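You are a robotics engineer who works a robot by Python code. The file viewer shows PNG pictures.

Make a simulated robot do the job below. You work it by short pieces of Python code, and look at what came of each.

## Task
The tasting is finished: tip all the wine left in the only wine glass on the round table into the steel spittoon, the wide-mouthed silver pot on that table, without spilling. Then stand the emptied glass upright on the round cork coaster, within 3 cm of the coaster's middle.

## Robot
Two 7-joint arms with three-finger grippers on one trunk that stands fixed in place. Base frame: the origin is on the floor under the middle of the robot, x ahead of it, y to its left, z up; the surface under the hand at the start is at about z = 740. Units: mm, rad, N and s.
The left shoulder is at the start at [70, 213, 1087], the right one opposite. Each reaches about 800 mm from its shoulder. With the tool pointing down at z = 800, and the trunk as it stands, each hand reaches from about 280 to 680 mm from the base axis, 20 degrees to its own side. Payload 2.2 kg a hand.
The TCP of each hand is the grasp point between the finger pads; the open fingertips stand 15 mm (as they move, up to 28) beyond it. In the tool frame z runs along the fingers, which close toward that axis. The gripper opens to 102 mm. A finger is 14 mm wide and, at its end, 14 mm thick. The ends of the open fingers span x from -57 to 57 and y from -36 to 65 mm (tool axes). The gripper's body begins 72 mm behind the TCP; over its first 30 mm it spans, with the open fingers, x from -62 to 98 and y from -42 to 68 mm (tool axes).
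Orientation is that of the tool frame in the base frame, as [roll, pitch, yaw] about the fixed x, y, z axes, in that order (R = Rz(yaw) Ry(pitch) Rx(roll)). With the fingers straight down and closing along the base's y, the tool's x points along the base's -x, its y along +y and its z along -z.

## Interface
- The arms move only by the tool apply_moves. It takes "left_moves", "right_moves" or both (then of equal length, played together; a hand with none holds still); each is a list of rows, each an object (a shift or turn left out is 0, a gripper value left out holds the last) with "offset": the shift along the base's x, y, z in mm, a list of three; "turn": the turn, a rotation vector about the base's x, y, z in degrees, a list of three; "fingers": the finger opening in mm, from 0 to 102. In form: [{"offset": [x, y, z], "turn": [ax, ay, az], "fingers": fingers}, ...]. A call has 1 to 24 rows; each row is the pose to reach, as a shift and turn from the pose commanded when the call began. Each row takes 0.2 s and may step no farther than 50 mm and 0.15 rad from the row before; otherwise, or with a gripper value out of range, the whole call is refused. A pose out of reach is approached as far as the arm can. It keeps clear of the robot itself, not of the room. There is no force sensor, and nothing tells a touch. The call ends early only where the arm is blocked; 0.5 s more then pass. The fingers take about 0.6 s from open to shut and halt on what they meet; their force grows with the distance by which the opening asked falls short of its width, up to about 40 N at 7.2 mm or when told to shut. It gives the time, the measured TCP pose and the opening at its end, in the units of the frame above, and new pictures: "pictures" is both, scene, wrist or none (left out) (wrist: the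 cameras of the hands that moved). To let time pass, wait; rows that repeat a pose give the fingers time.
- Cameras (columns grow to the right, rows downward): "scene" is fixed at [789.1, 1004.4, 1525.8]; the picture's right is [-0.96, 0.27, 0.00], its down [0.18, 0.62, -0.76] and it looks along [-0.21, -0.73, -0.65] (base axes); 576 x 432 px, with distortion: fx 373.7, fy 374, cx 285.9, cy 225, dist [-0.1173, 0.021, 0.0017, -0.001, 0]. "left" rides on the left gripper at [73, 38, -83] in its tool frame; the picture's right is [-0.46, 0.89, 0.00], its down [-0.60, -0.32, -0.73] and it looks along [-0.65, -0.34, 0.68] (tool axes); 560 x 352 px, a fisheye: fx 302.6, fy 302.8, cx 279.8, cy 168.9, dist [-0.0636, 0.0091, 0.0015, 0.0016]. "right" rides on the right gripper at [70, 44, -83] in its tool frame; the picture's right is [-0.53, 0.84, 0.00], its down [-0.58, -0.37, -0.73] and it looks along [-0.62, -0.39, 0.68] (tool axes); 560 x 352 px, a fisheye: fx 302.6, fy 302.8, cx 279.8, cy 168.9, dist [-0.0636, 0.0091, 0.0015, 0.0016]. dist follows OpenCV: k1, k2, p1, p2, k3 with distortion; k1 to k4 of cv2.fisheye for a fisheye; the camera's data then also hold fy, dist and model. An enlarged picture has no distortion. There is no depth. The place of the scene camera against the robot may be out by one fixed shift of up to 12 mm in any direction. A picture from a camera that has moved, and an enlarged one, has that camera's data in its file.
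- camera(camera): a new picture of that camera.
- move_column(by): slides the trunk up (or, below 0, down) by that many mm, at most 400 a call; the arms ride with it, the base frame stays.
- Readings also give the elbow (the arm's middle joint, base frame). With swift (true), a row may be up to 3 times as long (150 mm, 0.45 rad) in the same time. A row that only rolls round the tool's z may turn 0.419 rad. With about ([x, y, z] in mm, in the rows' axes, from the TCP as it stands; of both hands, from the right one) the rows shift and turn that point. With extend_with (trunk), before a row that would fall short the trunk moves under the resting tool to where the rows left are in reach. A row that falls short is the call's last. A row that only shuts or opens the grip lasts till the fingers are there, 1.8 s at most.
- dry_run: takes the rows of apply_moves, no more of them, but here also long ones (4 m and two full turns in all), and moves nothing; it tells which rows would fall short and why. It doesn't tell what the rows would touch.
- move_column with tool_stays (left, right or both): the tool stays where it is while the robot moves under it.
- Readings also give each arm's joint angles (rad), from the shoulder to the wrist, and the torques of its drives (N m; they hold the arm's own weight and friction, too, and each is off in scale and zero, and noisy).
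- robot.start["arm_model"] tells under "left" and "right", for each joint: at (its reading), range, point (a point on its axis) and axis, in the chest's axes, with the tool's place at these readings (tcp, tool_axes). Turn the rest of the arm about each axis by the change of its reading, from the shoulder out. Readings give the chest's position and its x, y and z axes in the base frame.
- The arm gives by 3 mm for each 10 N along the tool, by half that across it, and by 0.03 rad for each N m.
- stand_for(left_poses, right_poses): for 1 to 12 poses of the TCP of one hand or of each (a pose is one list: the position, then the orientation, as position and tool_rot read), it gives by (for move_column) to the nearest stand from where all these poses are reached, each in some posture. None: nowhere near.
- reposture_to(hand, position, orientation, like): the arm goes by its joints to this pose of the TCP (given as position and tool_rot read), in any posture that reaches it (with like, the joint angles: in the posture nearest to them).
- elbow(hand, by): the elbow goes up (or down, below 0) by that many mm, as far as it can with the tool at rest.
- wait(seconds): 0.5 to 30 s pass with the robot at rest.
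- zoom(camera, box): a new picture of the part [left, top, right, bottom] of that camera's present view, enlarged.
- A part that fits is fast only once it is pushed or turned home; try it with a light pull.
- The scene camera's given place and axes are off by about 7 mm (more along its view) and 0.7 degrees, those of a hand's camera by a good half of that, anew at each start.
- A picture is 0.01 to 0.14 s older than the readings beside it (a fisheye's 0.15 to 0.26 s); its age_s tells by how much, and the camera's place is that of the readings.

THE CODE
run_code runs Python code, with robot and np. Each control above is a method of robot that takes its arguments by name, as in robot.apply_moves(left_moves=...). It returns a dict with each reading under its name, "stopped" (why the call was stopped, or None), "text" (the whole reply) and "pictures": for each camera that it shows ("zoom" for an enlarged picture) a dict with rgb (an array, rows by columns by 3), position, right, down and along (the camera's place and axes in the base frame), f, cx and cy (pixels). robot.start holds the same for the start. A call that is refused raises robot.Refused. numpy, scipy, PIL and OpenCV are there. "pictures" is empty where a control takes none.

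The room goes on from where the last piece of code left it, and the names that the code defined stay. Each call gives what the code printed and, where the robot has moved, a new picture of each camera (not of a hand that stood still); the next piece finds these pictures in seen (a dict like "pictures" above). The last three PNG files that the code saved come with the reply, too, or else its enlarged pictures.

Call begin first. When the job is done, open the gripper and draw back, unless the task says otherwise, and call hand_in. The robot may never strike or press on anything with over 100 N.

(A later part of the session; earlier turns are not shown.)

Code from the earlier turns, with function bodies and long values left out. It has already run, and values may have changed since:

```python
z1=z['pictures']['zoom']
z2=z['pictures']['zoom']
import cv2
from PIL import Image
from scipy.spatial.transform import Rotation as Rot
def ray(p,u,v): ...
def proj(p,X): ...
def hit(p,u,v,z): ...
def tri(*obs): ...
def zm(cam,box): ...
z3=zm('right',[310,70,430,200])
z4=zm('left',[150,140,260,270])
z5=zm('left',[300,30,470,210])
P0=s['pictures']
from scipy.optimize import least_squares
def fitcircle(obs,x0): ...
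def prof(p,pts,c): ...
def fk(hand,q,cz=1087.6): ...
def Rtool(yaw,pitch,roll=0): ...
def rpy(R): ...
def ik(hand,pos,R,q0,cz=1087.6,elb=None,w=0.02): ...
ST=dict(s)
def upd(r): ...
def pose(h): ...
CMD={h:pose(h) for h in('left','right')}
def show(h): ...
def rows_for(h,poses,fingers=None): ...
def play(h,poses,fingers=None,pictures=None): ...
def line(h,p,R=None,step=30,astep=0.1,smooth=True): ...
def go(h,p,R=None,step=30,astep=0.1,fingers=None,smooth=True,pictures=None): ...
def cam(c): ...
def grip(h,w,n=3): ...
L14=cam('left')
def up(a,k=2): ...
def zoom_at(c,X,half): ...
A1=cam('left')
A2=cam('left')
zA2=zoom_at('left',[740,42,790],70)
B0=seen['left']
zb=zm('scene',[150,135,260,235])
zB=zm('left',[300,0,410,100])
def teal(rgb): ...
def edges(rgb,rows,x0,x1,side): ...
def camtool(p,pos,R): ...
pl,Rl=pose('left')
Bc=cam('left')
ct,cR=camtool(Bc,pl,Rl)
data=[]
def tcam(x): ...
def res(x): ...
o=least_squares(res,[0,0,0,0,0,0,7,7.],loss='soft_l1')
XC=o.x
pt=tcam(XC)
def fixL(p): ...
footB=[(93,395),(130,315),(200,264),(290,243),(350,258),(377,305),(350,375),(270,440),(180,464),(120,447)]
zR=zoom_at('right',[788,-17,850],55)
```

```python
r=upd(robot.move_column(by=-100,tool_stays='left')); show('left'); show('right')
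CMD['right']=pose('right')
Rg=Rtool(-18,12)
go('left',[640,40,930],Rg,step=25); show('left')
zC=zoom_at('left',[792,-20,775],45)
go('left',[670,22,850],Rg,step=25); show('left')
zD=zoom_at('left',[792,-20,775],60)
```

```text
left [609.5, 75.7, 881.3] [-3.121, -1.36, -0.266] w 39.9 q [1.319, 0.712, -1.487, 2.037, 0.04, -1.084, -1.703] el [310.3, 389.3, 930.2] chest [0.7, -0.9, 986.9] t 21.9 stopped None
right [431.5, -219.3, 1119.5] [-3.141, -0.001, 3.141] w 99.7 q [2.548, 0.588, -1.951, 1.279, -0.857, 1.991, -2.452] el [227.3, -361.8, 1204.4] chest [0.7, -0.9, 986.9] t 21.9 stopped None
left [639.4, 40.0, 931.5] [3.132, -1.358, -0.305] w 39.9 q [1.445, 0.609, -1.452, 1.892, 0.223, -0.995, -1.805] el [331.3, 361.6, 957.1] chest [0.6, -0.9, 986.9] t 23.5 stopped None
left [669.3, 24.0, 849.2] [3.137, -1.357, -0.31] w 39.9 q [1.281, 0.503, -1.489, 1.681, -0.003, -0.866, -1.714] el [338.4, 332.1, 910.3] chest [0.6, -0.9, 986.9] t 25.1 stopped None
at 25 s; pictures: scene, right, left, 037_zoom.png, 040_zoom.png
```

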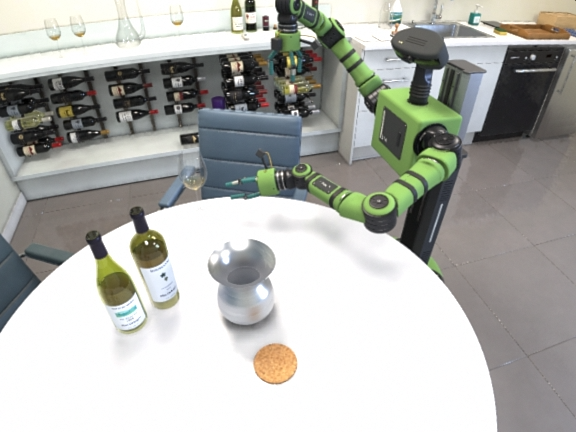

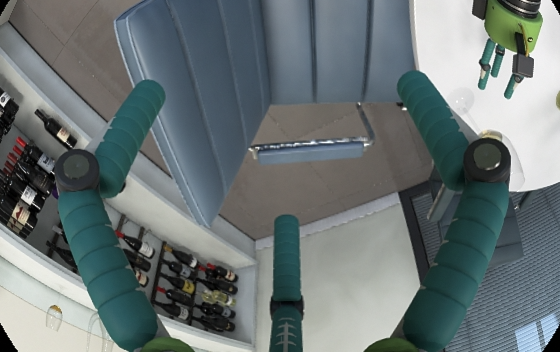

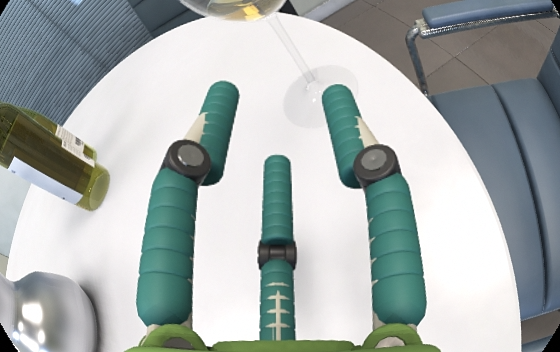

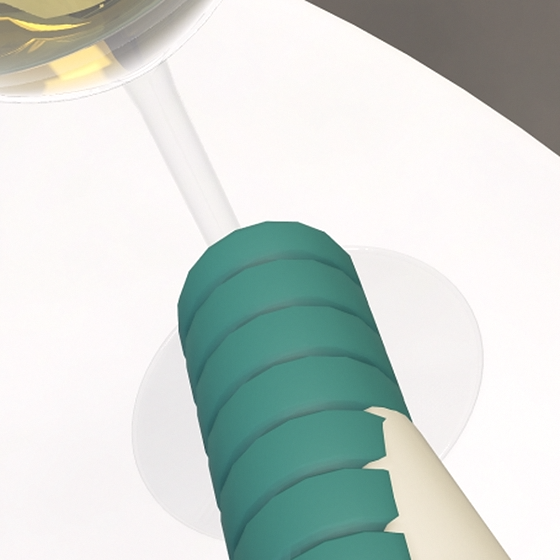

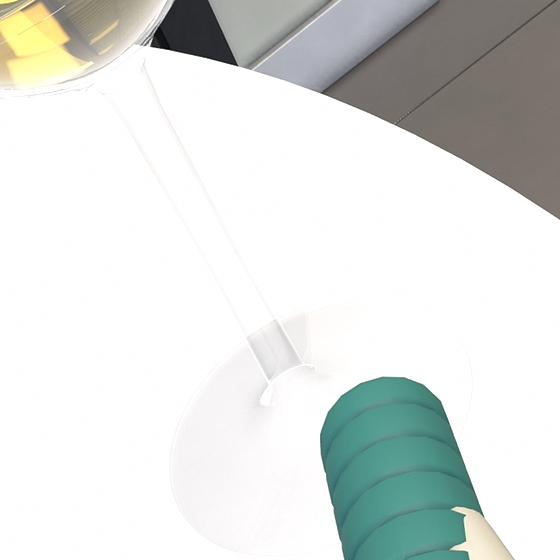

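```python
def adj(p,x):
    Rc=np.stack([p['right'],p['down'],p['along']],1)
    Rn=Rc@Rot.from_rotvec(np.radians(x[3:6])).as_matrix()
    q=dict(p); q.update(position=p['position']+Rc@x[:3],right=Rn[:,0],down=Rn[:,1],along=Rn[:,2]); return q
# kind, cam, picture, object, points
OBS=[('circ','L',zB,'footN',footB),
('circ','L',zC,'footN',[(132,430),(145,375),(176,326),(160,503),(215,536),(370,247),(440,271),(483,350),(470,420),(445,458)]),
('circ','L',zD,'footN',[(169,475),(180,420),(215,369),(190,525),(240,553)]),
('circ','L',z4,'footO',[(276,108),(330,75),(398,125),(345,158)]),
('circ','R',z3,'footO',[(121,158),(190,91),(255,138),(180,205)]),
('circ','R',zR,'footN',[(175,211),(212,240),(195,277),(145,306),(120,238)]),
('axis','L',zB,'N',[(124,50),(201,275)]),('axis','L',zC,'N',[(160,100),(218,225)]),('axis','L',zD,'N',[(145,115),(263,330),(284,368)]),
('axis','L',z4,'O',[(316,230),(331,142)]),('axis','R',z3,'O',[(211,232),(195,175)]),('axis','R',zR,'N',[(170,279),(206,321)]),
('axis','S',zb,'N',[(254,250),(260,280),(268,320)]),('axis','S',z1,'O',[(276,253),(287,325)]),
('circ','S',z2,'spit',[(167,105),(247,44),(327,94),(247,158),(190,65),(305,137)]),
('circ','L',z5,'spit',[(66,445),(185,342),(305,400),(170,502),(270,465),(100,383)]),
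('circ','L',A1,'spit',[(91,193.5),(72,302.5),(56.3,262),(102,225)]),
('circ','S',z2,'coast',[(275,341),(326,292),(378,340),(326,388)]),
('circ','L',z5,'coast',[(288,180),(390,88),(438,130),(400,199),(330,110)]),
('circ','L',A1,'coast',[(100.7,316),(115,339.5),(126.3,320)]),
]
def unpack(x):
    return dict(L=x[0:6],R=x[6:12],S=x[12:18],O=x[18:20],N=x[20:22],footO=np.r_[x[18:20],x[22:24]],footN=x[20:24],spit=x[24:28],coast=x[28:32],fin=x[32:35])
Tc=dict(Bc); Tc.update(position=ct,right=cR[:,0],down=cR[:,1],along=cR[:,2])
def resid(x,verbose=False):
    U=unpack(x); r=[]
    for kind,c,p,ob,pts in OBS:
        q=adj(p,U[c]); g=U[ob]; rr=[]
        for u,v in pts:
            if kind=='circ':
                h=hit(q,u,v,g[2]); rr.append(np.hypot(*(h[:2]-g[:2]))-g[3])
            else:
                o,d=ray(q,u,v); dd=d[:2]/np.linalg.norm(d[:2]); e=g-o[:2]; rr.append(dd[0]*e[1]-dd[1]*e[0])
        if verbose: print(kind,c,ob,np.round(rr,1))
        r+=list(np.array(rr)/1.2)
    p=adj(Tc,U['L'])
    for w,ang,u,v in data[::3]:
        o,d=ray(p,u,v); a=np.array([np.cos(np.radians(ang)),np.sin(np.radians(ang))])
        c=np.r_[(w/2+U['fin'][1])*a,0]; ax=np.r_[U['fin'][2]*a,1]; n=np.cross(d,ax); n/=np.linalg.norm(n)
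        r.append((abs(n@(c-o))-U['fin'][0])/0.6)
    for k,sp,sr in(('L',2.5,0.3),('R',2.5,0.3),('S',7,0.5)): r+=list(U[k][:3]/sp)+list(U[k][3:]/sr)
    return np.array(r)
x0=np.r_[np.zeros(18),740,42,790,-18,745,38,722,407,905,78,691,580,745,50,7,7,0]
o=least_squares(resid,x0); XB=o.x; U=unpack(XB); resid(XB,True)
for k,v in U.items(): print(k,v)
print(np.sqrt(np.diag(np.linalg.inv(o.jac.T@o.jac))).round(1))
G=U['N']
print(prof(adj(zb,U['S']),[(177,90),(267,75),(173,140),(300,165),(185,195),(292,205),(252,240),(267,318)],G))
print(prof(adj(zD,U['L']),[(100,92),(143,62),(125,125),(162,108),(247,337),(276,322),(270,380),(303,366),(262,403),(316,368)],G))
print(prof(adj(zB,U['L']),[(100,30),(135,20),(183,280),(215,265),(195,312),(227,298)],G))
```

```text
circ L footN [ 1.   0.9  0.5 -0.5 -0.5 -0.8 -1.4 -0.7  0.5  0.7]
circ L footN [-0.2  0.   0.6 -0.8 -1.   0.9  1.1  0.7  0.7  0.4]
circ L footN [-0.1 -1.1 -2.4  0.7  1.2]
circ L footO [-0.1  0.1 -0.3  0.2]
circ R footO [-0.2  0.1  0.6  0.7]
circ R footN [-0.1 -0.2 -0.2 -0.6 -0.5]
axis L N [-0.7 -0.9]
axis L N [1.2 0.7]
axis L N [-0.1 -0.3 -0.3]
axis L O [-0.7  1. ]
axis R O [ 0.4 -0.3]
axis R N [-0.2  0.2]
axis S N [-0.3 -0.1  0.1]
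axis S O [0.2 0.3]
circ S spit [ 0.7 -0.3 -0.1 -0.4  0.1  0.1]
circ L spit [ 1.4  1.4 -0.1 -0.1  0.7 -0.5]
circ L spit [-0.6 -0.7 -0.6 -1. ]
circ S coast [-1.3 -1.1 -0.8 -1. ]
circ L coast [-0.6 -0.  -0.4  1.1  0.6]
circ L coast [ 1.6 -0.5  2.2]
L [-0.543 -1.536 -2.783 -0.116  0.046  0.441]
R [-3.089 -1.619  0.304  0.26  -0.537 -0.124]
S [ 3.532  1.748 -5.361 -0.027  0.089  0.212]
O [737.841  35.662]
N [796.882 -20.558]
footO [737.841  35.662 740.309  38.441]
footN [796.882 -20.558 740.309  38.441]
spit [720.795 408.915 910.702  77.315]
coast [691.022 583.328 744.568  50.408]
fin [ 6.704  9.031 -0.02 ]
[0.2 1.1 1.1 0.1 0.1 0.1 2.1 2.1 2.2 0.2 0.2 0.2 4.1 4.6 4.1 0.3 0.2 0.3
 1.9 1.4 1.9 0.6 1.9 0.3 1.2 0.8 1.1 0.4 1.5 1.3 1.7 0.4 0.1 0.3 0. ]
[(971.0, 31.0), (973.0, -31.4), (933.0, 40.9), (897.0, -43.8), (887.0, 41.0), (863.0, -33.3), (838.0, 0.3), (763.0, 0.4)]
[(835.0, 4.9), (834.0, -4.0), (827.0, 4.0), (825.0, -3.1), (771.0, 4.0), (770.0, -2.9), (757.0, 4.4), (755.0, -3.6), (752.0, 8.6), (752.0, -5.9)]
[(833.0, 4.0), (831.0, -3.2), (767.0, 5.4), (767.0, -3.0), (757.0, 5.3), (756.0, -3.3)]
at 25 s; pictures: none, as the robot has not moved
```

```python
stem=np.array([G[0],G[1],800.])
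Pg=stem-Rg@np.array([0,5.5,5])
print(Pg)
print(robot.dry_run(left_moves=rows_for('left',[(Pg-Rg[:,2]*50,Rg),(Pg,Rg),(Pg+[0,0,60],Rg)]))['text'])
go('left',Pg-Rg[:,2]*55,Rg,step=20,fingers=36); show('left')
zE=zoom_at('left',[G[0],G[1],790],65)
zsE=zm('scene',[165,140,285,230])
def overlay(p,c,name,pts3,col=(255,0,0),base=None):
    im=p['rgb'].copy() if base is None else base
    for u,v in proj(adj(p,U[c]),pts3): 
        if np.isfinite(u) and abs(u)<5000 and abs(v)<5000: cv2.circle(im,(int(round(u)),int(round(v))),1,col,-1)
    if name: Image.fromarray(im).save(name)
    return im
def circ(c,r,n=40): a=np.linspace(0,2*np.pi,n,endpoint=False); return np.stack([c[0]+r*np.cos(a),c[1]+r*np.sin(a),np.full(n,c[2])],1)
gp=np.vstack([circ([G[0],G[1],740.3],38.4),[[G[0],G[1],z] for z in range(755,840,10)]])
overlay(zE,'L','a.png',gp); overlay(zsE,'S','b.png',gp);
```

```text
[793.93  -13.816 801.04 ]
every row is in reach
left [743.1, 5.9, 810.6] [3.134, -1.358, -0.308] w 34.1 q [1.253, 0.286, -1.484, 1.194, -0.072, -0.593, -1.681] el [351.4, 269.6, 897.2] chest [0.6, -0.9, 986.9] t 26.9 stopped None
at 27 s; pictures: scene, left, a.png, b.png
```

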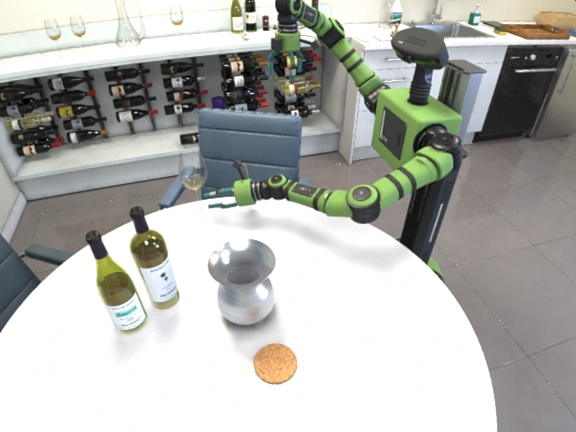

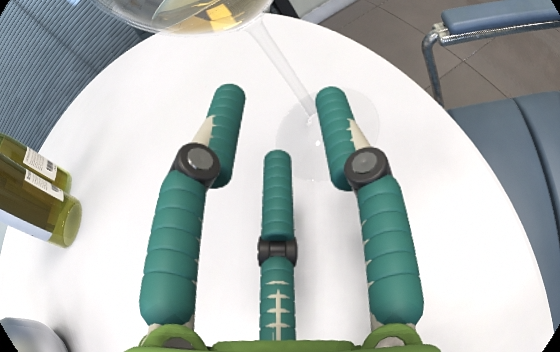

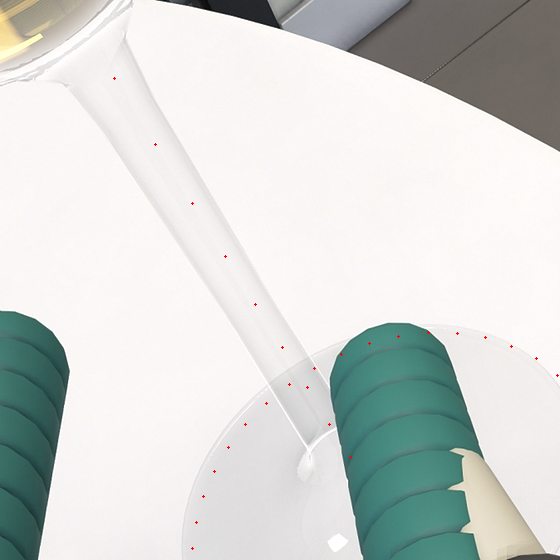

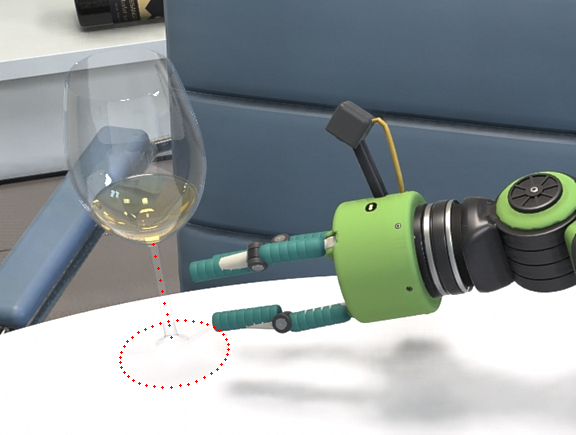

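```python
g=zE['rgb'].astype(float).mean(2)
ax=[]
for v in (130,170,210,250,290,330):
    row=g[v-1:v+2].mean(0); c=int(143+(v-150)*0.64); seg=row[c-50:c+50]; bg=np.median(np.r_[seg[:8],seg[-8:]])
    m=np.where(seg<bg-4)[0]; ax.append((c-50+(m[0]+m[-1])/2,v)); print(v,c-50+m[0],c-50+m[-1])
OBS+=[('axis','L',zE,'N',ax),('circ','L',zE,'footN',[(181,540),(190,480),(220,425),(265,377),(320,345),(470,326),(520,336),(555,354)])]
o=least_squares(resid,XB); XB=o.x; U=unpack(XB); resid(XB,True)
for k,v in U.items(): print(k,v)
G=U['N']
r=upd(robot.wait(seconds=0.5)); show('left'); print(CMD['left'][0])
pl,Rl=pose('left'); print(Rl.T@(np.r_[G,800]-pl))
```

```text
130 101 173
170 128 197
210 155 221
250 182 244
290 208 267
330 235 292
circ L footN [ 0.3 -0.1 -0.5 -1.4 -1.1 -0.9 -1.   0.   1.   0.7]
circ L footN [-1.  -0.8 -0.3 -1.3 -1.2  0.4  0.8  0.6  0.8  0.6]
circ L footN [-1.1 -2.7 -4.2  0.4  1.7]
circ L footO [ 0.2  0.1 -1.3 -0.9]
circ R footO [-1.  -0.5  0.7  0.5]
circ R footN [-0.3 -0.6 -0.6 -1.  -0.5]
axis L N [-0.8 -0.9]
axis L N [1.3 0.8]
axis L N [-0.1 -0.2 -0.2]
axis L O [-0.6  1.5]
axis R O [ 0.2 -0.6]
axis R N [-0.1  0.5]
axis S N [0.1 0.3 0.6]
axis S O [-0.5 -0.3]
circ S spit [ 0.9 -0.2  0.  -0.3  0.2  0.2]
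circ L spit [ 1.6  0.7 -0.1  0.1  0.6 -1. ]
circ L spit [-0.9  0.3 -0.9 -1.2]
circ S coast [-1.1 -1.  -0.7 -0.9]
circ L coast [-0.5  0.1 -0.3  0.8  0.6]
circ L coast [ 1.6 -0.8  2.1]
axis L N [-0.9 -0.8 -0.8 -0.8 -0.8 -0.7]
circ L footN [0.8 2.3 2.9 3.5 2.5 0.3 1.3 1.9]
L [-0.211  0.758 -4.23   0.141 -0.096  0.141]
R [-3.789 -1.392 -1.785  0.319 -0.488  0.021]
S [ 5.421  0.659 -3.629 -0.035  0.091  0.071]
O [735.102  36.721]
N [795.262 -19.55 ]
footO [735.102  36.721 743.377  38.676]
footN [795.262 -19.55  743.377  38.676]
spit [718.357 408.897 911.316  77.01 ]
coast [688.009 582.563 744.784  50.252]
fin [ 6.699  8.94  -0.019]
left [743.1, 5.8, 810.6] [3.135, -1.358, -0.311] w 34.1 q [1.253, 0.286, -1.484, 1.192, -0.072, -0.593, -1.681] el [351.4, 269.6, 897.2] chest [0.6, -0.9, 986.9] t 27.4 stopped None
[742.765   2.809 812.475]
[ 1.765  7.787 58.413]
at 27 s; pictures: scene
```

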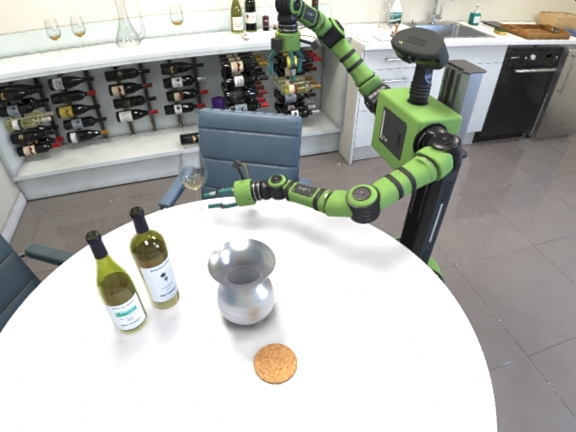

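```python
p,R=CMD['left']
go('left',p+Rg[:,2]*36+Rg[:,1]*1.0,Rg,step=8); show('left')
pl,Rl=pose('left'); print(Rl.T@(np.r_[G,800]-pl))
zF=zoom_at('left',[G[0],G[1],795],70)
zsF=zm('scene',[160,140,270,230])
gp=np.vstack([circ([G[0],G[1],743],38.6),[[G[0],G[1],z] for z in range(755,840,10)]])
overlay(zF,'L','a.png',gp); overlay(zsF,'S','b.png',gp);
```

```text
left [776.4, -7.8, 805.8] [3.135, -1.358, -0.311] w 34.1 q [1.267, 0.136, -1.478, 0.892, -0.082, -0.442, -1.672] el [361.3, 227.4, 899.6] chest [0.6, -0.9, 986.9] t 29.7 stopped None
[-1.117  5.267 22.327]
at 30 s; pictures: scene, left, a.png, b.png
```

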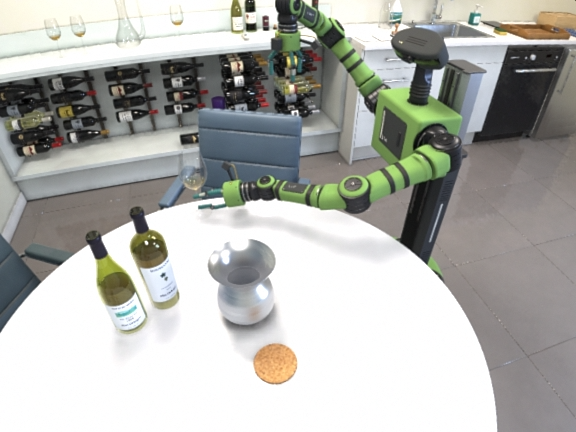

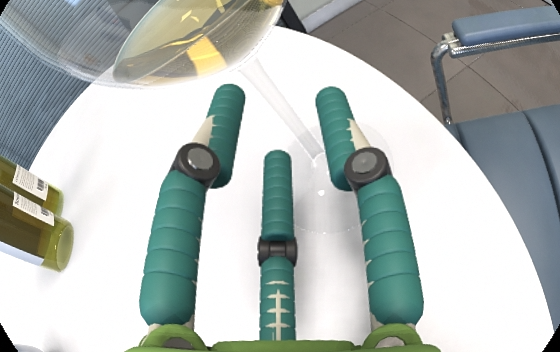

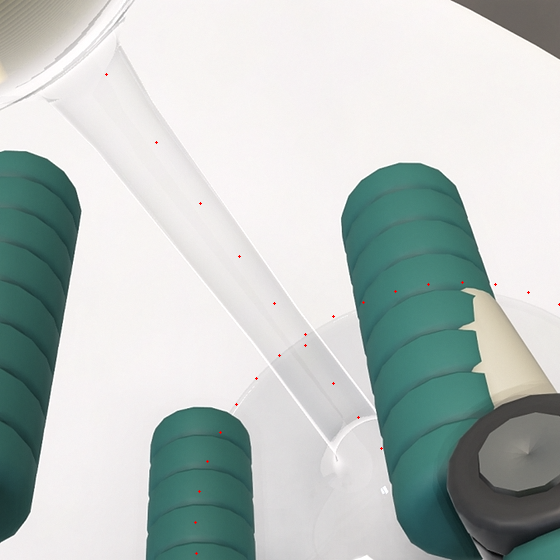

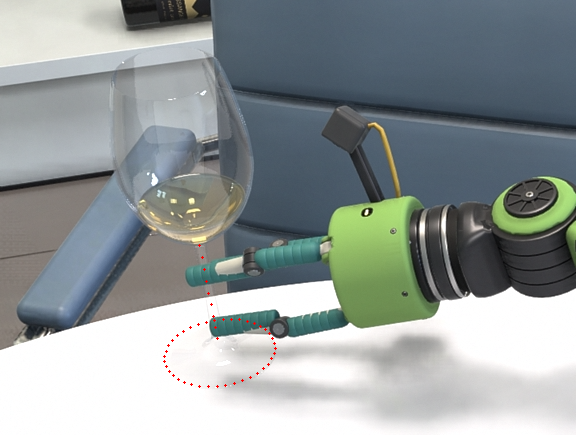

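```python
p,R=CMD['left']
fw=np.array([np.cos(np.radians(-18)),np.sin(np.radians(-18)),0])
go('left',p+fw*17+[0,0,-2],Rg,step=6); show('left')
grip('left',30,1); grip('left',24,2); show('left')
pl,Rl=pose('left'); print(Rl.T@(np.r_[G,800]-pl))
zF=zoom_at('left',[G[0],G[1],800],75)
zsF=zm('scene',[160,140,270,230])
overlay(zF,'L','a.png',gp); overlay(zsF,'S','b.png',gp);
```

```text
left [792.9, -12.7, 803.7] [3.135, -1.358, -0.311] w 34.1 q [1.279, 0.04, -1.473, 0.688, -0.091, -0.335, -1.665] el [361.5, 196.9, 903.6] chest [0.6, -0.9, 986.9] t 31.1 stopped None
left [792.9, -12.8, 803.9] [3.135, -1.358, -0.311] w 22.2 q [1.281, 0.038, -1.473, 0.688, -0.091, -0.335, -1.665] el [360.4, 195.2, 902.0] chest [0.6, -0.9, 986.9] t 32.5 stopped None
[-2.901  5.67   5.078]
at 33 s; pictures: scene, left, a.png, b.png
```

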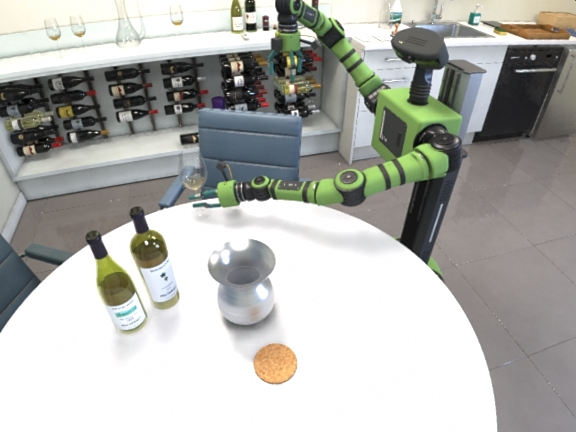

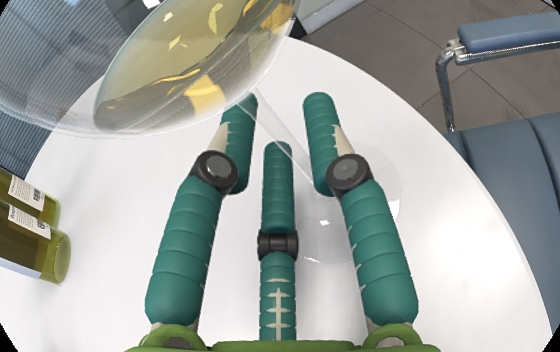

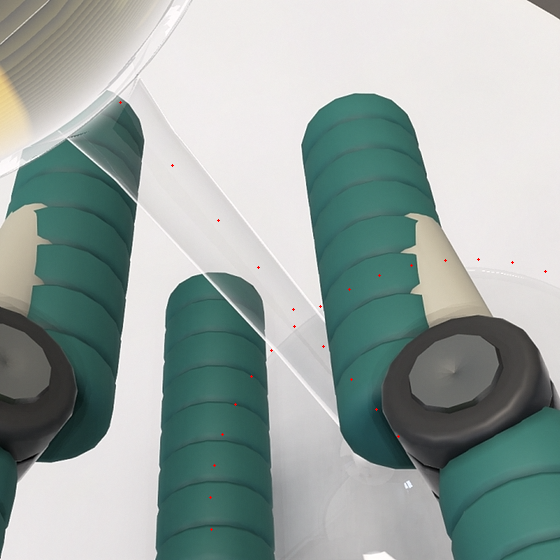

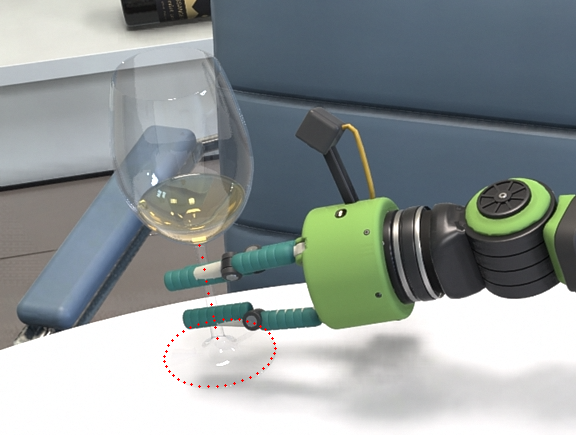

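```python
p,R=CMD['left']
go('left',p+[0,0,6]+Rg[:,1]*0.7,Rg,step=4)
r=upd(robot.apply_moves(left_moves=[{'fingers':20},{'fingers':16}])); show('left')
r=upd(robot.apply_moves(left_moves=[{'fingers':12},{'fingers':12}])); show('left')
r=upd(robot.apply_moves(left_moves=[{'fingers':7},{'fingers':7}])); show('left')
print(ST['left_joint torques'])
PG0=pose('left'); LG0=cam('left')
zG0=zm('left',[200,50,400,280])
zsG=zm('scene',[160,140,270,230])
```

```text
left [792.1, -13.4, 808.9] [3.137, -1.358, -0.312] w 13.2 q [1.292, 0.045, -1.484, 0.703, -0.066, -0.346, -1.676] el [365.0, 200.0, 904.2] chest [0.6, -0.9, 986.9] t 34.4 stopped None
left [792.1, -13.4, 809.0] [3.14, -1.359, -0.315] w 12.0 q [1.292, 0.045, -1.484, 0.703, -0.066, -0.346, -1.676] el [362.4, 200.3, 907.6] chest [0.6, -1.0, 986.9] t 35.0 stopped None
left [792.0, -13.5, 809.0] [-3.138, -1.357, -0.319] w 11.1 q [1.292, 0.045, -1.485, 0.703, -0.065, -0.347, -1.677] el [362.4, 200.3, 907.6] chest [0.6, -0.9, 986.9] t 35.8 stopped None
[20.74, -0.93, 5.08, 0.6, -0.49, 0.11, -0.05]
at 36 s; pictures: scene, left, 067_zoom.png, 068_zoom.png
```

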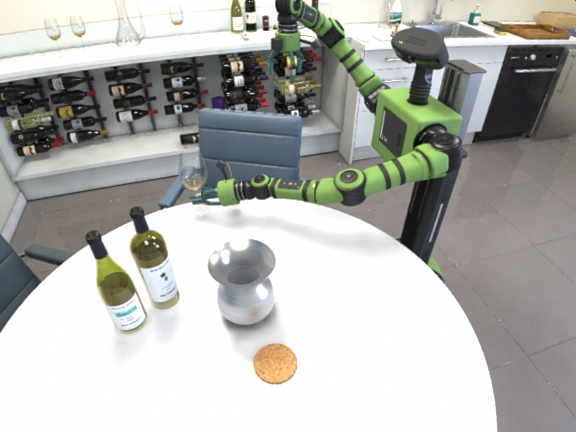

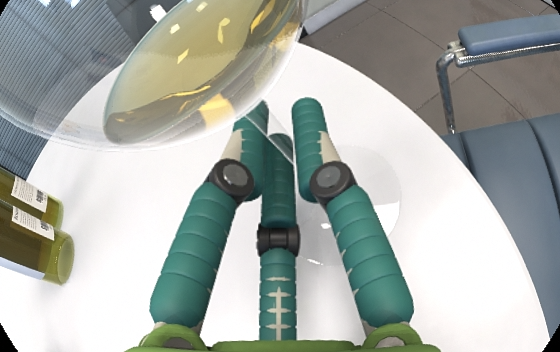

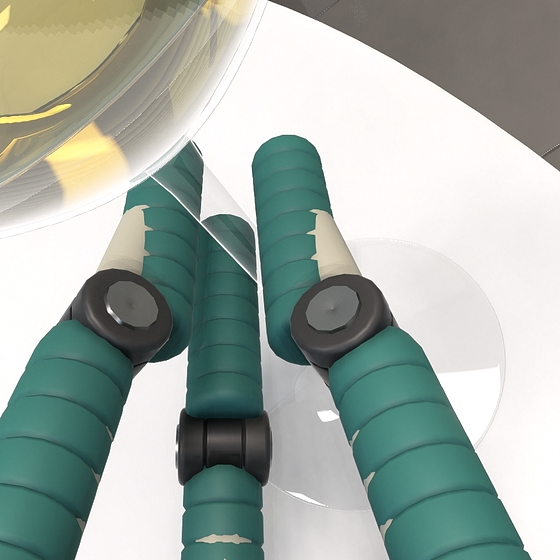

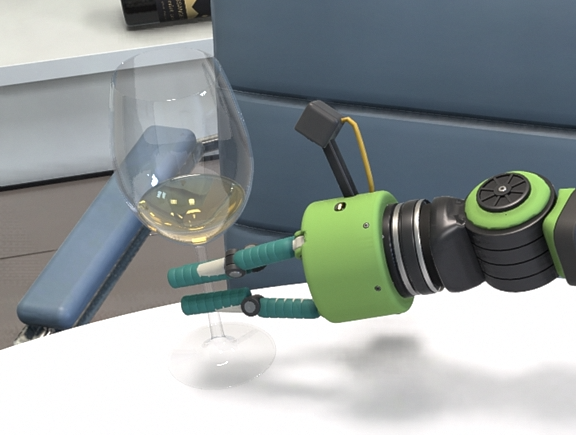

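```python
r=upd(robot.apply_moves(left_moves=[{'fingers':3},{'fingers':3}])); show('left')
PG0=pose('left'); CG0=(CMD['left'][0].copy(),CMD['left'][1].copy()); zG0=zm('left',[200,50,400,280])
p,R=CMD['left']
go('left',p+[0,0,22],Rg,step=6); show('left'); print(ST['left_joint torques'])
zG1=zm('left',[200,50,400,280])
zsG=zm('scene',[160,135,270,225])
Image.fromarray(np.hstack([zG0['rgb'],zG1['rgb']])).save('a.png'); Image.fromarray(zsG['rgb']).save('b.png')
```

```text
left [792.0, -13.5, 809.0] [-3.138, -1.357, -0.319] w 11.1 q [1.292, 0.045, -1.485, 0.703, -0.065, -0.347, -1.677] el [362.4, 200.3, 907.6] chest [0.6, -0.9, 986.9] t 36.4 stopped None
left [791.1, -13.5, 831.2] [3.141, -1.356, -0.317] w 11.1 q [1.342, 0.079, -1.522, 0.777, 0.04, -0.391, -1.724] el [363.5, 207.1, 921.6] chest [0.9, -0.9, 986.9] t 38.1 stopped None
[22.48, -0.64, 5.79, 0.38, -0.68, 0.2, -0.1]
at 38 s; pictures: scene, left, a.png, b.png
```

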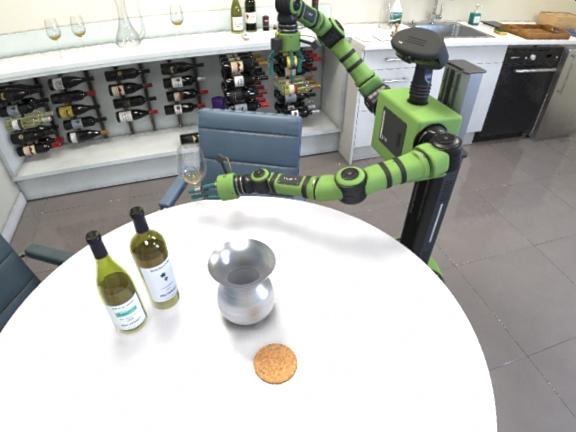

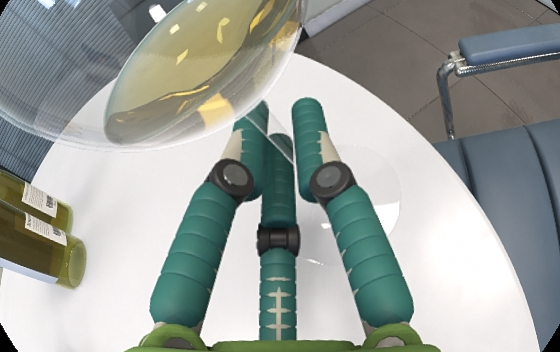

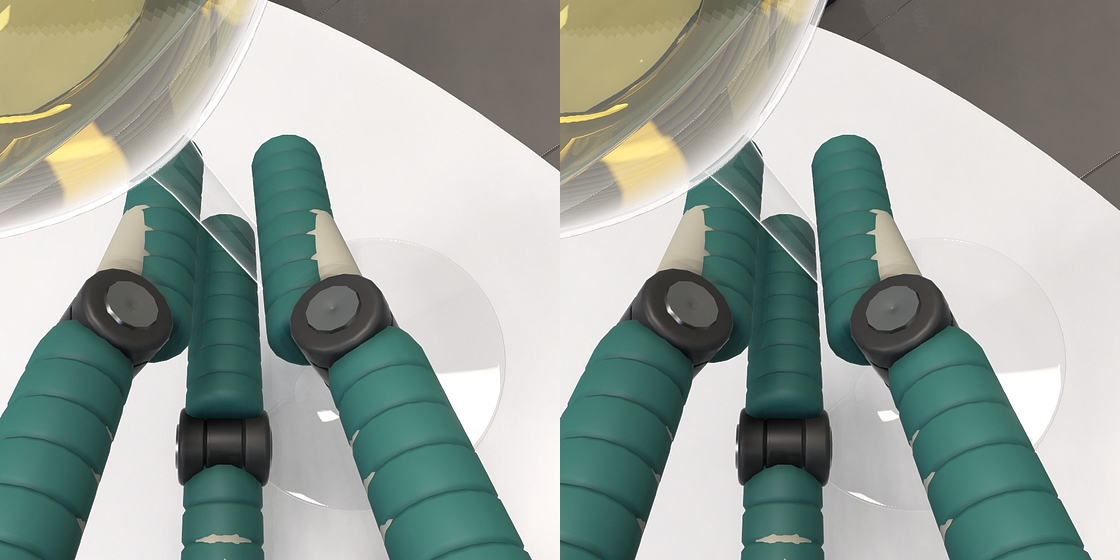

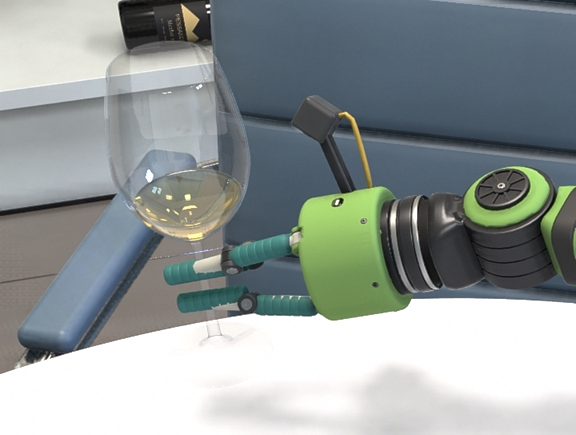

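```python
print(prof(adj(zsG,U['S']),[(105,82),(198,47),(107,150),(250,160),(122,195),(243,203),(150,226),(195,240)],G+[-1,1]))
print(prof(adj(zb,U['S']),[(177,90),(267,75),(173,140),(300,165),(185,195),(292,205),(252,240),(267,318)],G))
# glass frame: origin foot centre, z up, in tool frame
p0,R0=PG0
foot=np.array([G[0]+0.3,G[1]+1.2,742.]); 
Rz=lambda d: Rot.from_euler('z',d,degrees=True).as_matrix()
Rx=lambda d: Rot.from_euler('x',d,degrees=True).as_matrix()
Rgl0=Rz(-18)
t_in_g=Rgl0.T@(p0-foot); R_in_g=Rgl0.T@Rg
print(t_in_g)
PROF=np.array([(0,38.6),(2,38.6),(12,4),(92,4),(97,8),(105,22),(122,34),(145,42),(160,44),(190,41),(215,35.5),(232,31.5)])
hh=np.arange(0,232.1,2); rr=np.interp(hh,*PROF.T); aa=np.linspace(0,2*np.pi,36,endpoint=False)
GP=np.array([(r*np.cos(a),r*np.sin(a),h) for h,r in zip(hh,rr) for a in aa])
LIP=np.array([0,31.5,232.])
# inner volume samples
g3=np.mgrid[-44:44:2.,-44:44:2.,98:232:2.].reshape(3,-1).T+1
g3=g3[np.hypot(g3[:,0],g3[:,1])<np.interp(g3[:,2],*PROF.T)-1.5]
print('wine ml',(g3[:,2]<131).sum()*8/1000,'total',len(g3)*8/1000)
SP=U['spit'].copy(); YAW=0
def gpose(th,lipxyz):
    Rgl=Rz(YAW)@Rx(-th); o=np.array(lipxyz)-Rgl@LIP; return o,Rgl
def tool_of(o,Rgl): return o+Rgl@t_in_g, Rgl@R_in_g
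def clear(o,Rgl):
    W=GP@Rgl.T+o; d=np.maximum(np.hypot(W[:,0]-SP[0],W[:,1]-SP[1])-SP[3],0); return np.hypot(d,np.maximum(W[:,2]-SP[2],0)).min()
def liph(th): return np.interp(th,[55,65,75,85,95,105,135],[92,70,52,39,29,24,24])
for th in range(55,140,5):
    o,Rgl=gpose(th,[SP[0],SP[1]-5,SP[2]+liph(th)])
    keep=((g3@Rgl.T)[:,2]<(Rgl@LIP)[2]).sum()*8/1000
    print(th,'holds',keep,'clear',round(clear(o,Rgl),1),tool_of(o,Rgl)[0].round(0))
```

```text
[(984.0, 36.0), (999.0, -23.2), (937.0, 43.6), (915.0, -43.6), (903.0, 40.5), (883.0, -34.6), (876.0, 27.3), (859.0, 0.5)]
[(971.0, 30.7), (973.0, -31.5), (933.0, 40.6), (897.0, -44.0), (887.0, 40.7), (864.0, -33.5), (838.0, -0.1), (764.0, -0.1)]
[-4.886  3.512 67.   ]
wine ml 72.0 total 540.032
55 holds 344.4 clear 30.4 [713. 253. 932.]
60 holds 300.8 clear 27.5 [713. 247. 934.]
65 holds 251.696 clear 23.9 [713. 243. 937.]
70 holds 198.864 clear 22.2 [713. 239. 942.]
75 holds 144.672 clear 20.4 [713. 237. 948.]
80 holds 94.592 clear 20.5 [713. 237. 956.]
85 holds 52.288 clear 20.3 [713. 237. 964.]
90 holds 20.384 clear 21.5 [713. 239. 973.]
95 holds 5.76 clear 22.8 [713. 242. 983.]
100 holds 0.048 clear 24.4 [713. 246. 994.]
105 holds 0.0 clear 24.0 [ 713.  252. 1005.]
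110 holds 0.0 clear 24.0 [ 713.  258. 1018.]
115 holds 0.0 clear 24.0 [ 713.  266. 1030.]
120 holds 0.0 clear 24.0 [ 713.  275. 1042.]
125 holds 0.0 clear 24.0 [ 713.  285. 1053.]
130 holds 0.0 clear 24.0 [ 713.  295. 1063.]
135 holds 0.0 clear 24.0 [ 713.  307. 1072.]
at 38 s; pictures: none, as the robot has not moved
```

```python
def pour_pose(th):
    t=max(th,55)
    o,Rgl=gpose(t,[SP[0],SP[1]-5,SP[2]+liph(t)]); p,_=tool_of(o,Rgl)
    return p, Rz(YAW)@Rx(-th)@R_in_g
print([ (th,round(clear(pour_pose(th)[0]-Rz(YAW)@Rx(-th)@t_in_g,Rz(YAW)@Rx(-th)),0)) for th in range(0,60,10)])
way=[(np.array([750,20,900.]),Rg)]+[pour_pose(t) for t in (0,20,40,55,70,85,100,115,130)]
print(robot.dry_run(left_moves=rows_for('left',way))['text'])
go('left',[750,20,900],Rg,step=18); show('left')
go('left',*pour_pose(0),step=24); show('left')
zs=zm('scene',[170,150,330,340])
im=overlay(zs,'S',None,circ(SP[:3],SP[3])); 
def glass_now():
    p,R=pose('left'); Rgl=R@R_in_g.T; return p-Rgl@t_in_g,Rgl
def gl_pts():
    o,Rgl=glass_now(); return np.vstack([circ([0,0,0],38.6,24),circ([0,0,232],31.5,24)])@Rgl.T+o
overlay(zs,'S','a.png',gl_pts(),(0,0,255),im);
```

```text
[(0, np.float64(44.0)), (10, np.float64(56.0)), (20, np.float64(68.0)), (30, np.float64(58.0)), (40, np.float64(47.0)), (50, np.float64(36.0))]
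every row is in reach
left [750.7, 19.8, 899.2] [-3.14, -1.357, -0.318] w 11.1 q [1.473, 0.354, -1.555, 1.279, 0.225, -0.628, -1.798] el [358.6, 289.9, 956.4] chest [0.9, -0.9, 986.9] t 40.2 stopped None
left [713.5, 254.4, 931.4] [3.123, -1.363, 0.017] w 11.1 q [1.501, 0.878, -1.51, 1.648, 0.258, -0.794, -1.791] el [287.2, 427.4, 972.7] chest [0.9, -0.7, 986.9] t 43.9 stopped None
at 44 s; pictures: scene, left, a.png
```

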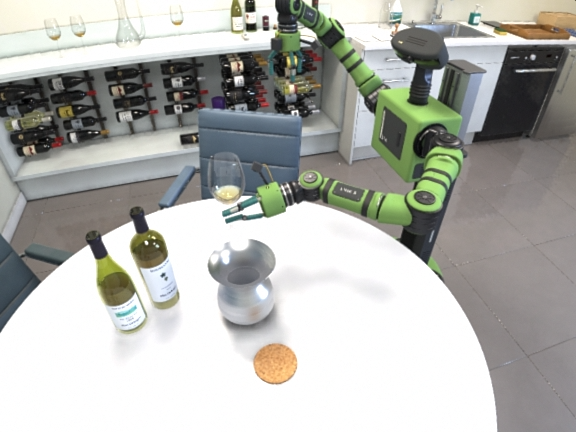

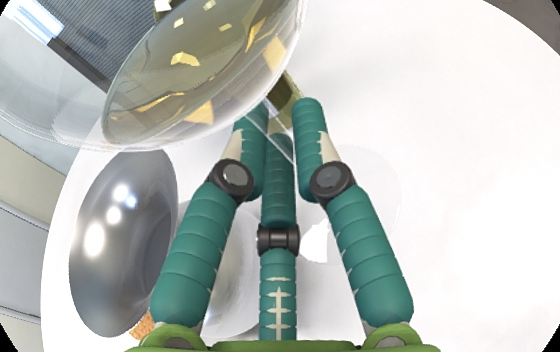

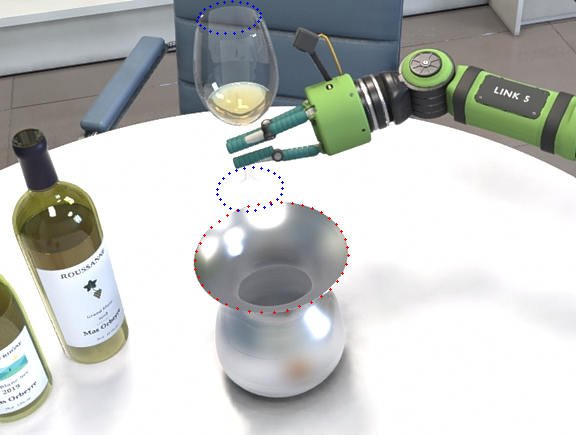

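```python
ts=np.arange(1,25)/24; ths=70*(1-np.cos(np.pi*ts))/2
play('left',[pour_pose(t) for t in ths]); show('left')
def look(name='a.png'):
    zs=zm('scene',[185,185,315,315]); im=overlay(zs,'S',None,circ(SP[:3],SP[3])); overlay(zs,'S',name,gl_pts(),(0,0,255),im)
    o,Rgl=glass_now(); print('lip',o+Rgl@LIP,'tilt',np.degrees(np.arccos(Rgl[2,2])),'clear',clear(o,Rgl)); return zs
look()
zG2=zm('left',[200,50,400,280]); Image.fromarray(np.hstack([zG1['rgb'],zG2['rgb']])).save('b.png')
```

```text
left [714.2, 241.8, 942.5] [1.65, -0.343, 1.351] w 11.1 q [1.147, 0.873, -1.049, 1.628, 0.241, -0.536, -0.878] el [271.4, 427.0, 913.1] chest [1.1, -0.4, 985.2] t 49.3 stopped None
lip [718.536 406.361 973.045] tilt 69.85137660482545 clear 22.275479124212428
at 49 s; pictures: scene, left, a.png, b.png
```

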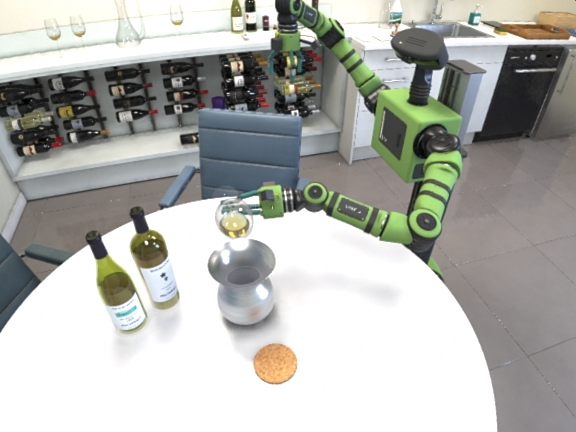

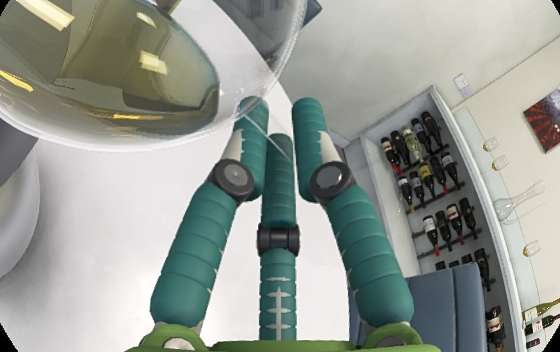

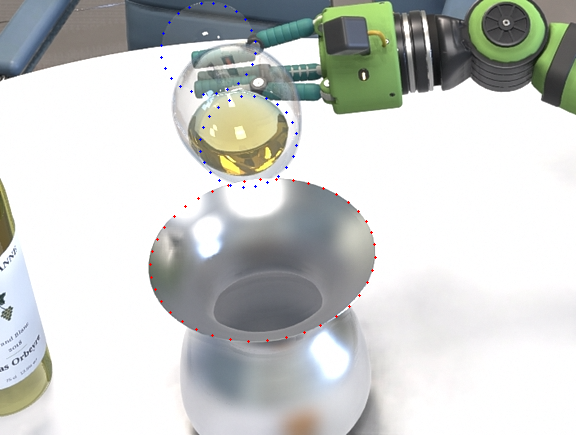

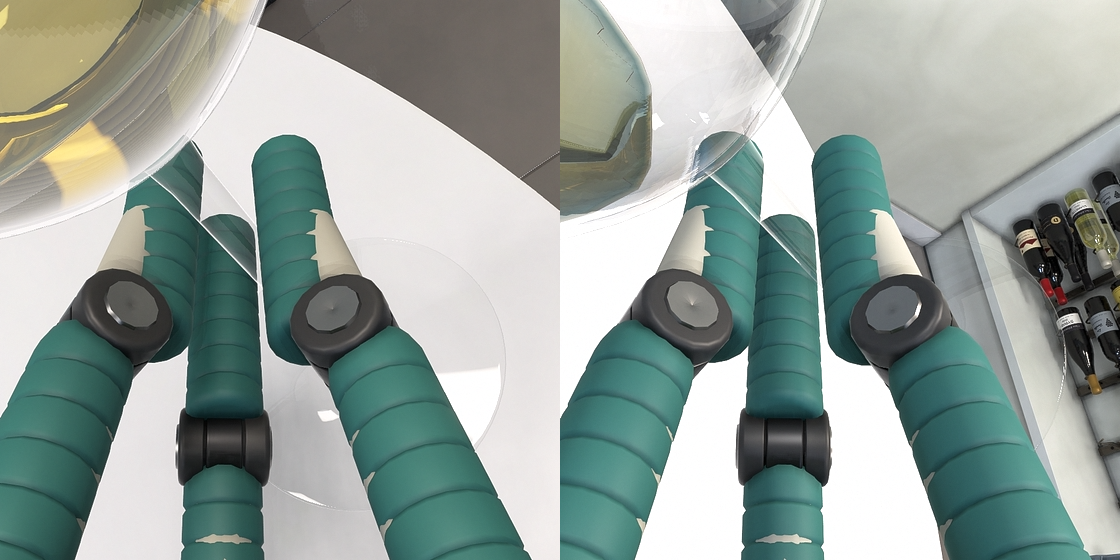

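```python
ths=np.r_[np.linspace(71,78,5),np.linspace(78.8,92,19)]
play('left',[pour_pose(t) for t in ths]); show('left')
zs=zm('scene',[195,205,295,305])
Image.fromarray(zs['rgb']).save('b.png')
look();
```

```text
left [712.6, 240.9, 976.8] [1.562, 0.031, 1.36] w 11.1 q [1.07, 0.829, -0.867, 1.63, 0.274, -0.518, -0.642] el [271.5, 420.1, 896.1] chest [1.1, -0.4, 985.2] t 54.9 stopped None
lip [717.752 404.909 943.533] tilt 91.84212892187143 clear 22.037199283679115
at 56 s; pictures: scene, left, b.png, a.png
```

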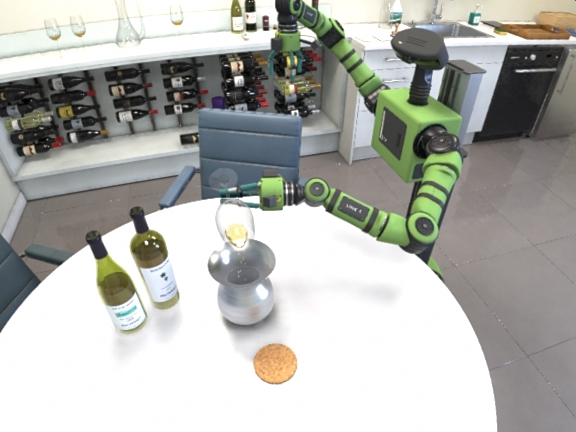

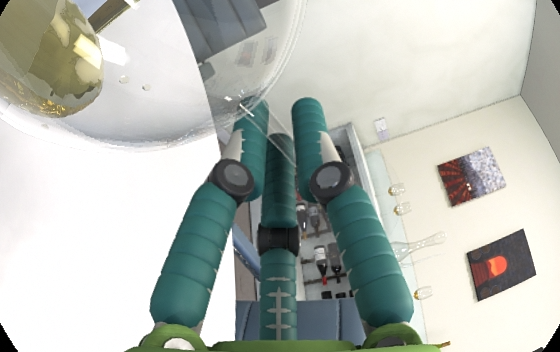

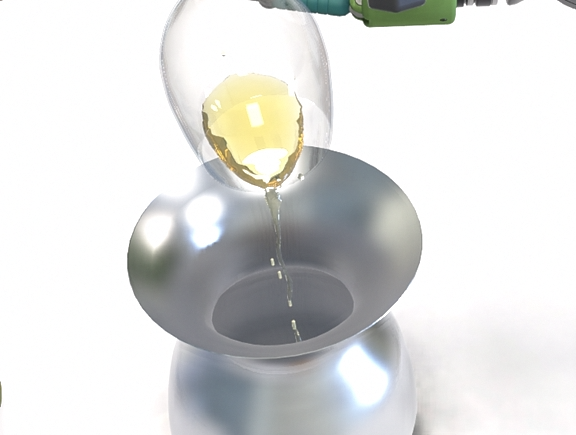

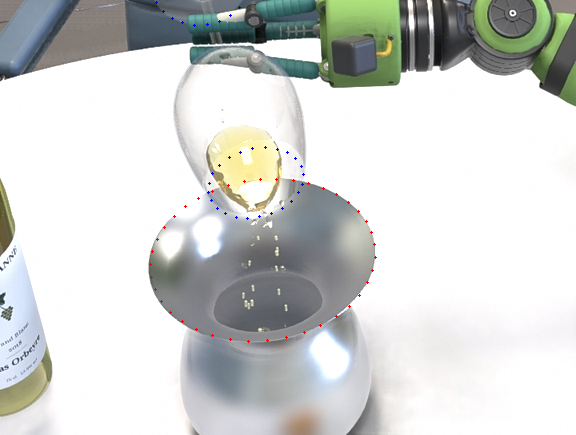

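```python
ths=np.r_[np.linspace(93,108,14),np.linspace(110,130,10)]
play('left',[pour_pose(t) for t in ths]); show('left')
zs1=zm('scene',[195,195,295,295])
upd(robot.wait(seconds=4))
zs2=zm('scene',[195,195,295,295])
Image.fromarray(np.hstack([zs1['rgb'],zs2['rgb']])).save('b.png')
look();
```

```text
left [713.6, 297.8, 1063.7] [1.395, 0.679, 1.295] w 11.1 q [1.066, 0.801, -0.602, 1.557, 0.492, -0.497, -0.325] el [275.5, 421.5, 899.7] chest [1.0, -0.4, 985.2] t 65.2 stopped None
lip [719.259 406.222 935.94 ] tilt 129.98511381749904 clear 24.62406472364023
at 69 s; pictures: scene, left, b.png, a.png
```

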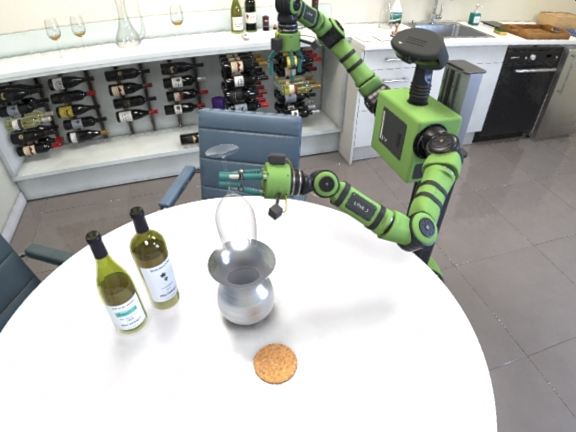

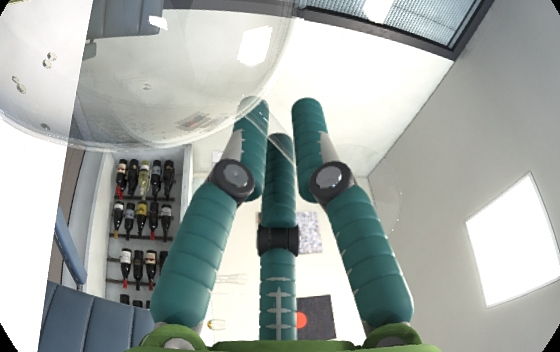

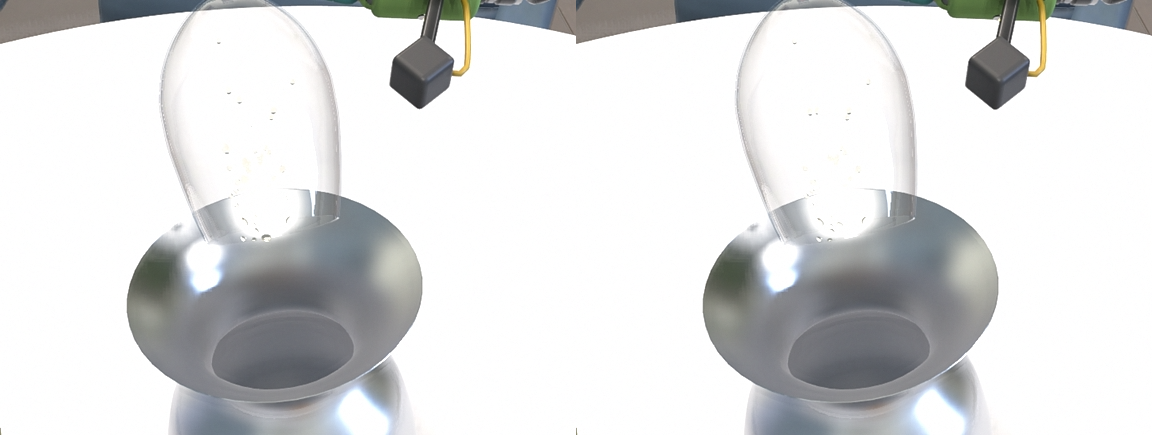

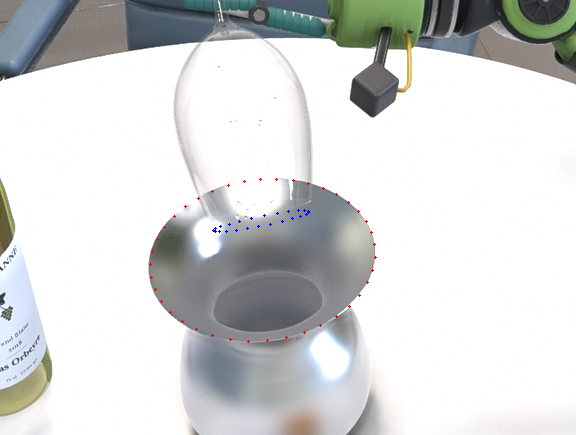

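```python
print(robot.dry_run(left_moves=rows_for('left',[pour_pose(140),pour_pose(150)]))['text'])
play('left',[pour_pose(t) for t in np.linspace(132,150,10)]); show('left')
upd(robot.wait(seconds=8))
zs1=zm('scene',[195,185,295,285])
upd(robot.wait(seconds=10))
zs2=zm('scene',[195,185,295,285])
Image.fromarray(np.hstack([zs1['rgb'],zs2['rgb']])).save('b.png')
```

```text
every row is in reach
left [714.2, 347.0, 1090.8] [1.223, 1.009, 1.168] w 10.7 q [1.061, 0.791, -0.466, 1.482, 0.6, -0.489, -0.166] el [276.5, 419.6, 901.9] chest [1.0, -0.3, 985.2] t 71.7 stopped None
at 90 s; pictures: scene, left, b.png
```

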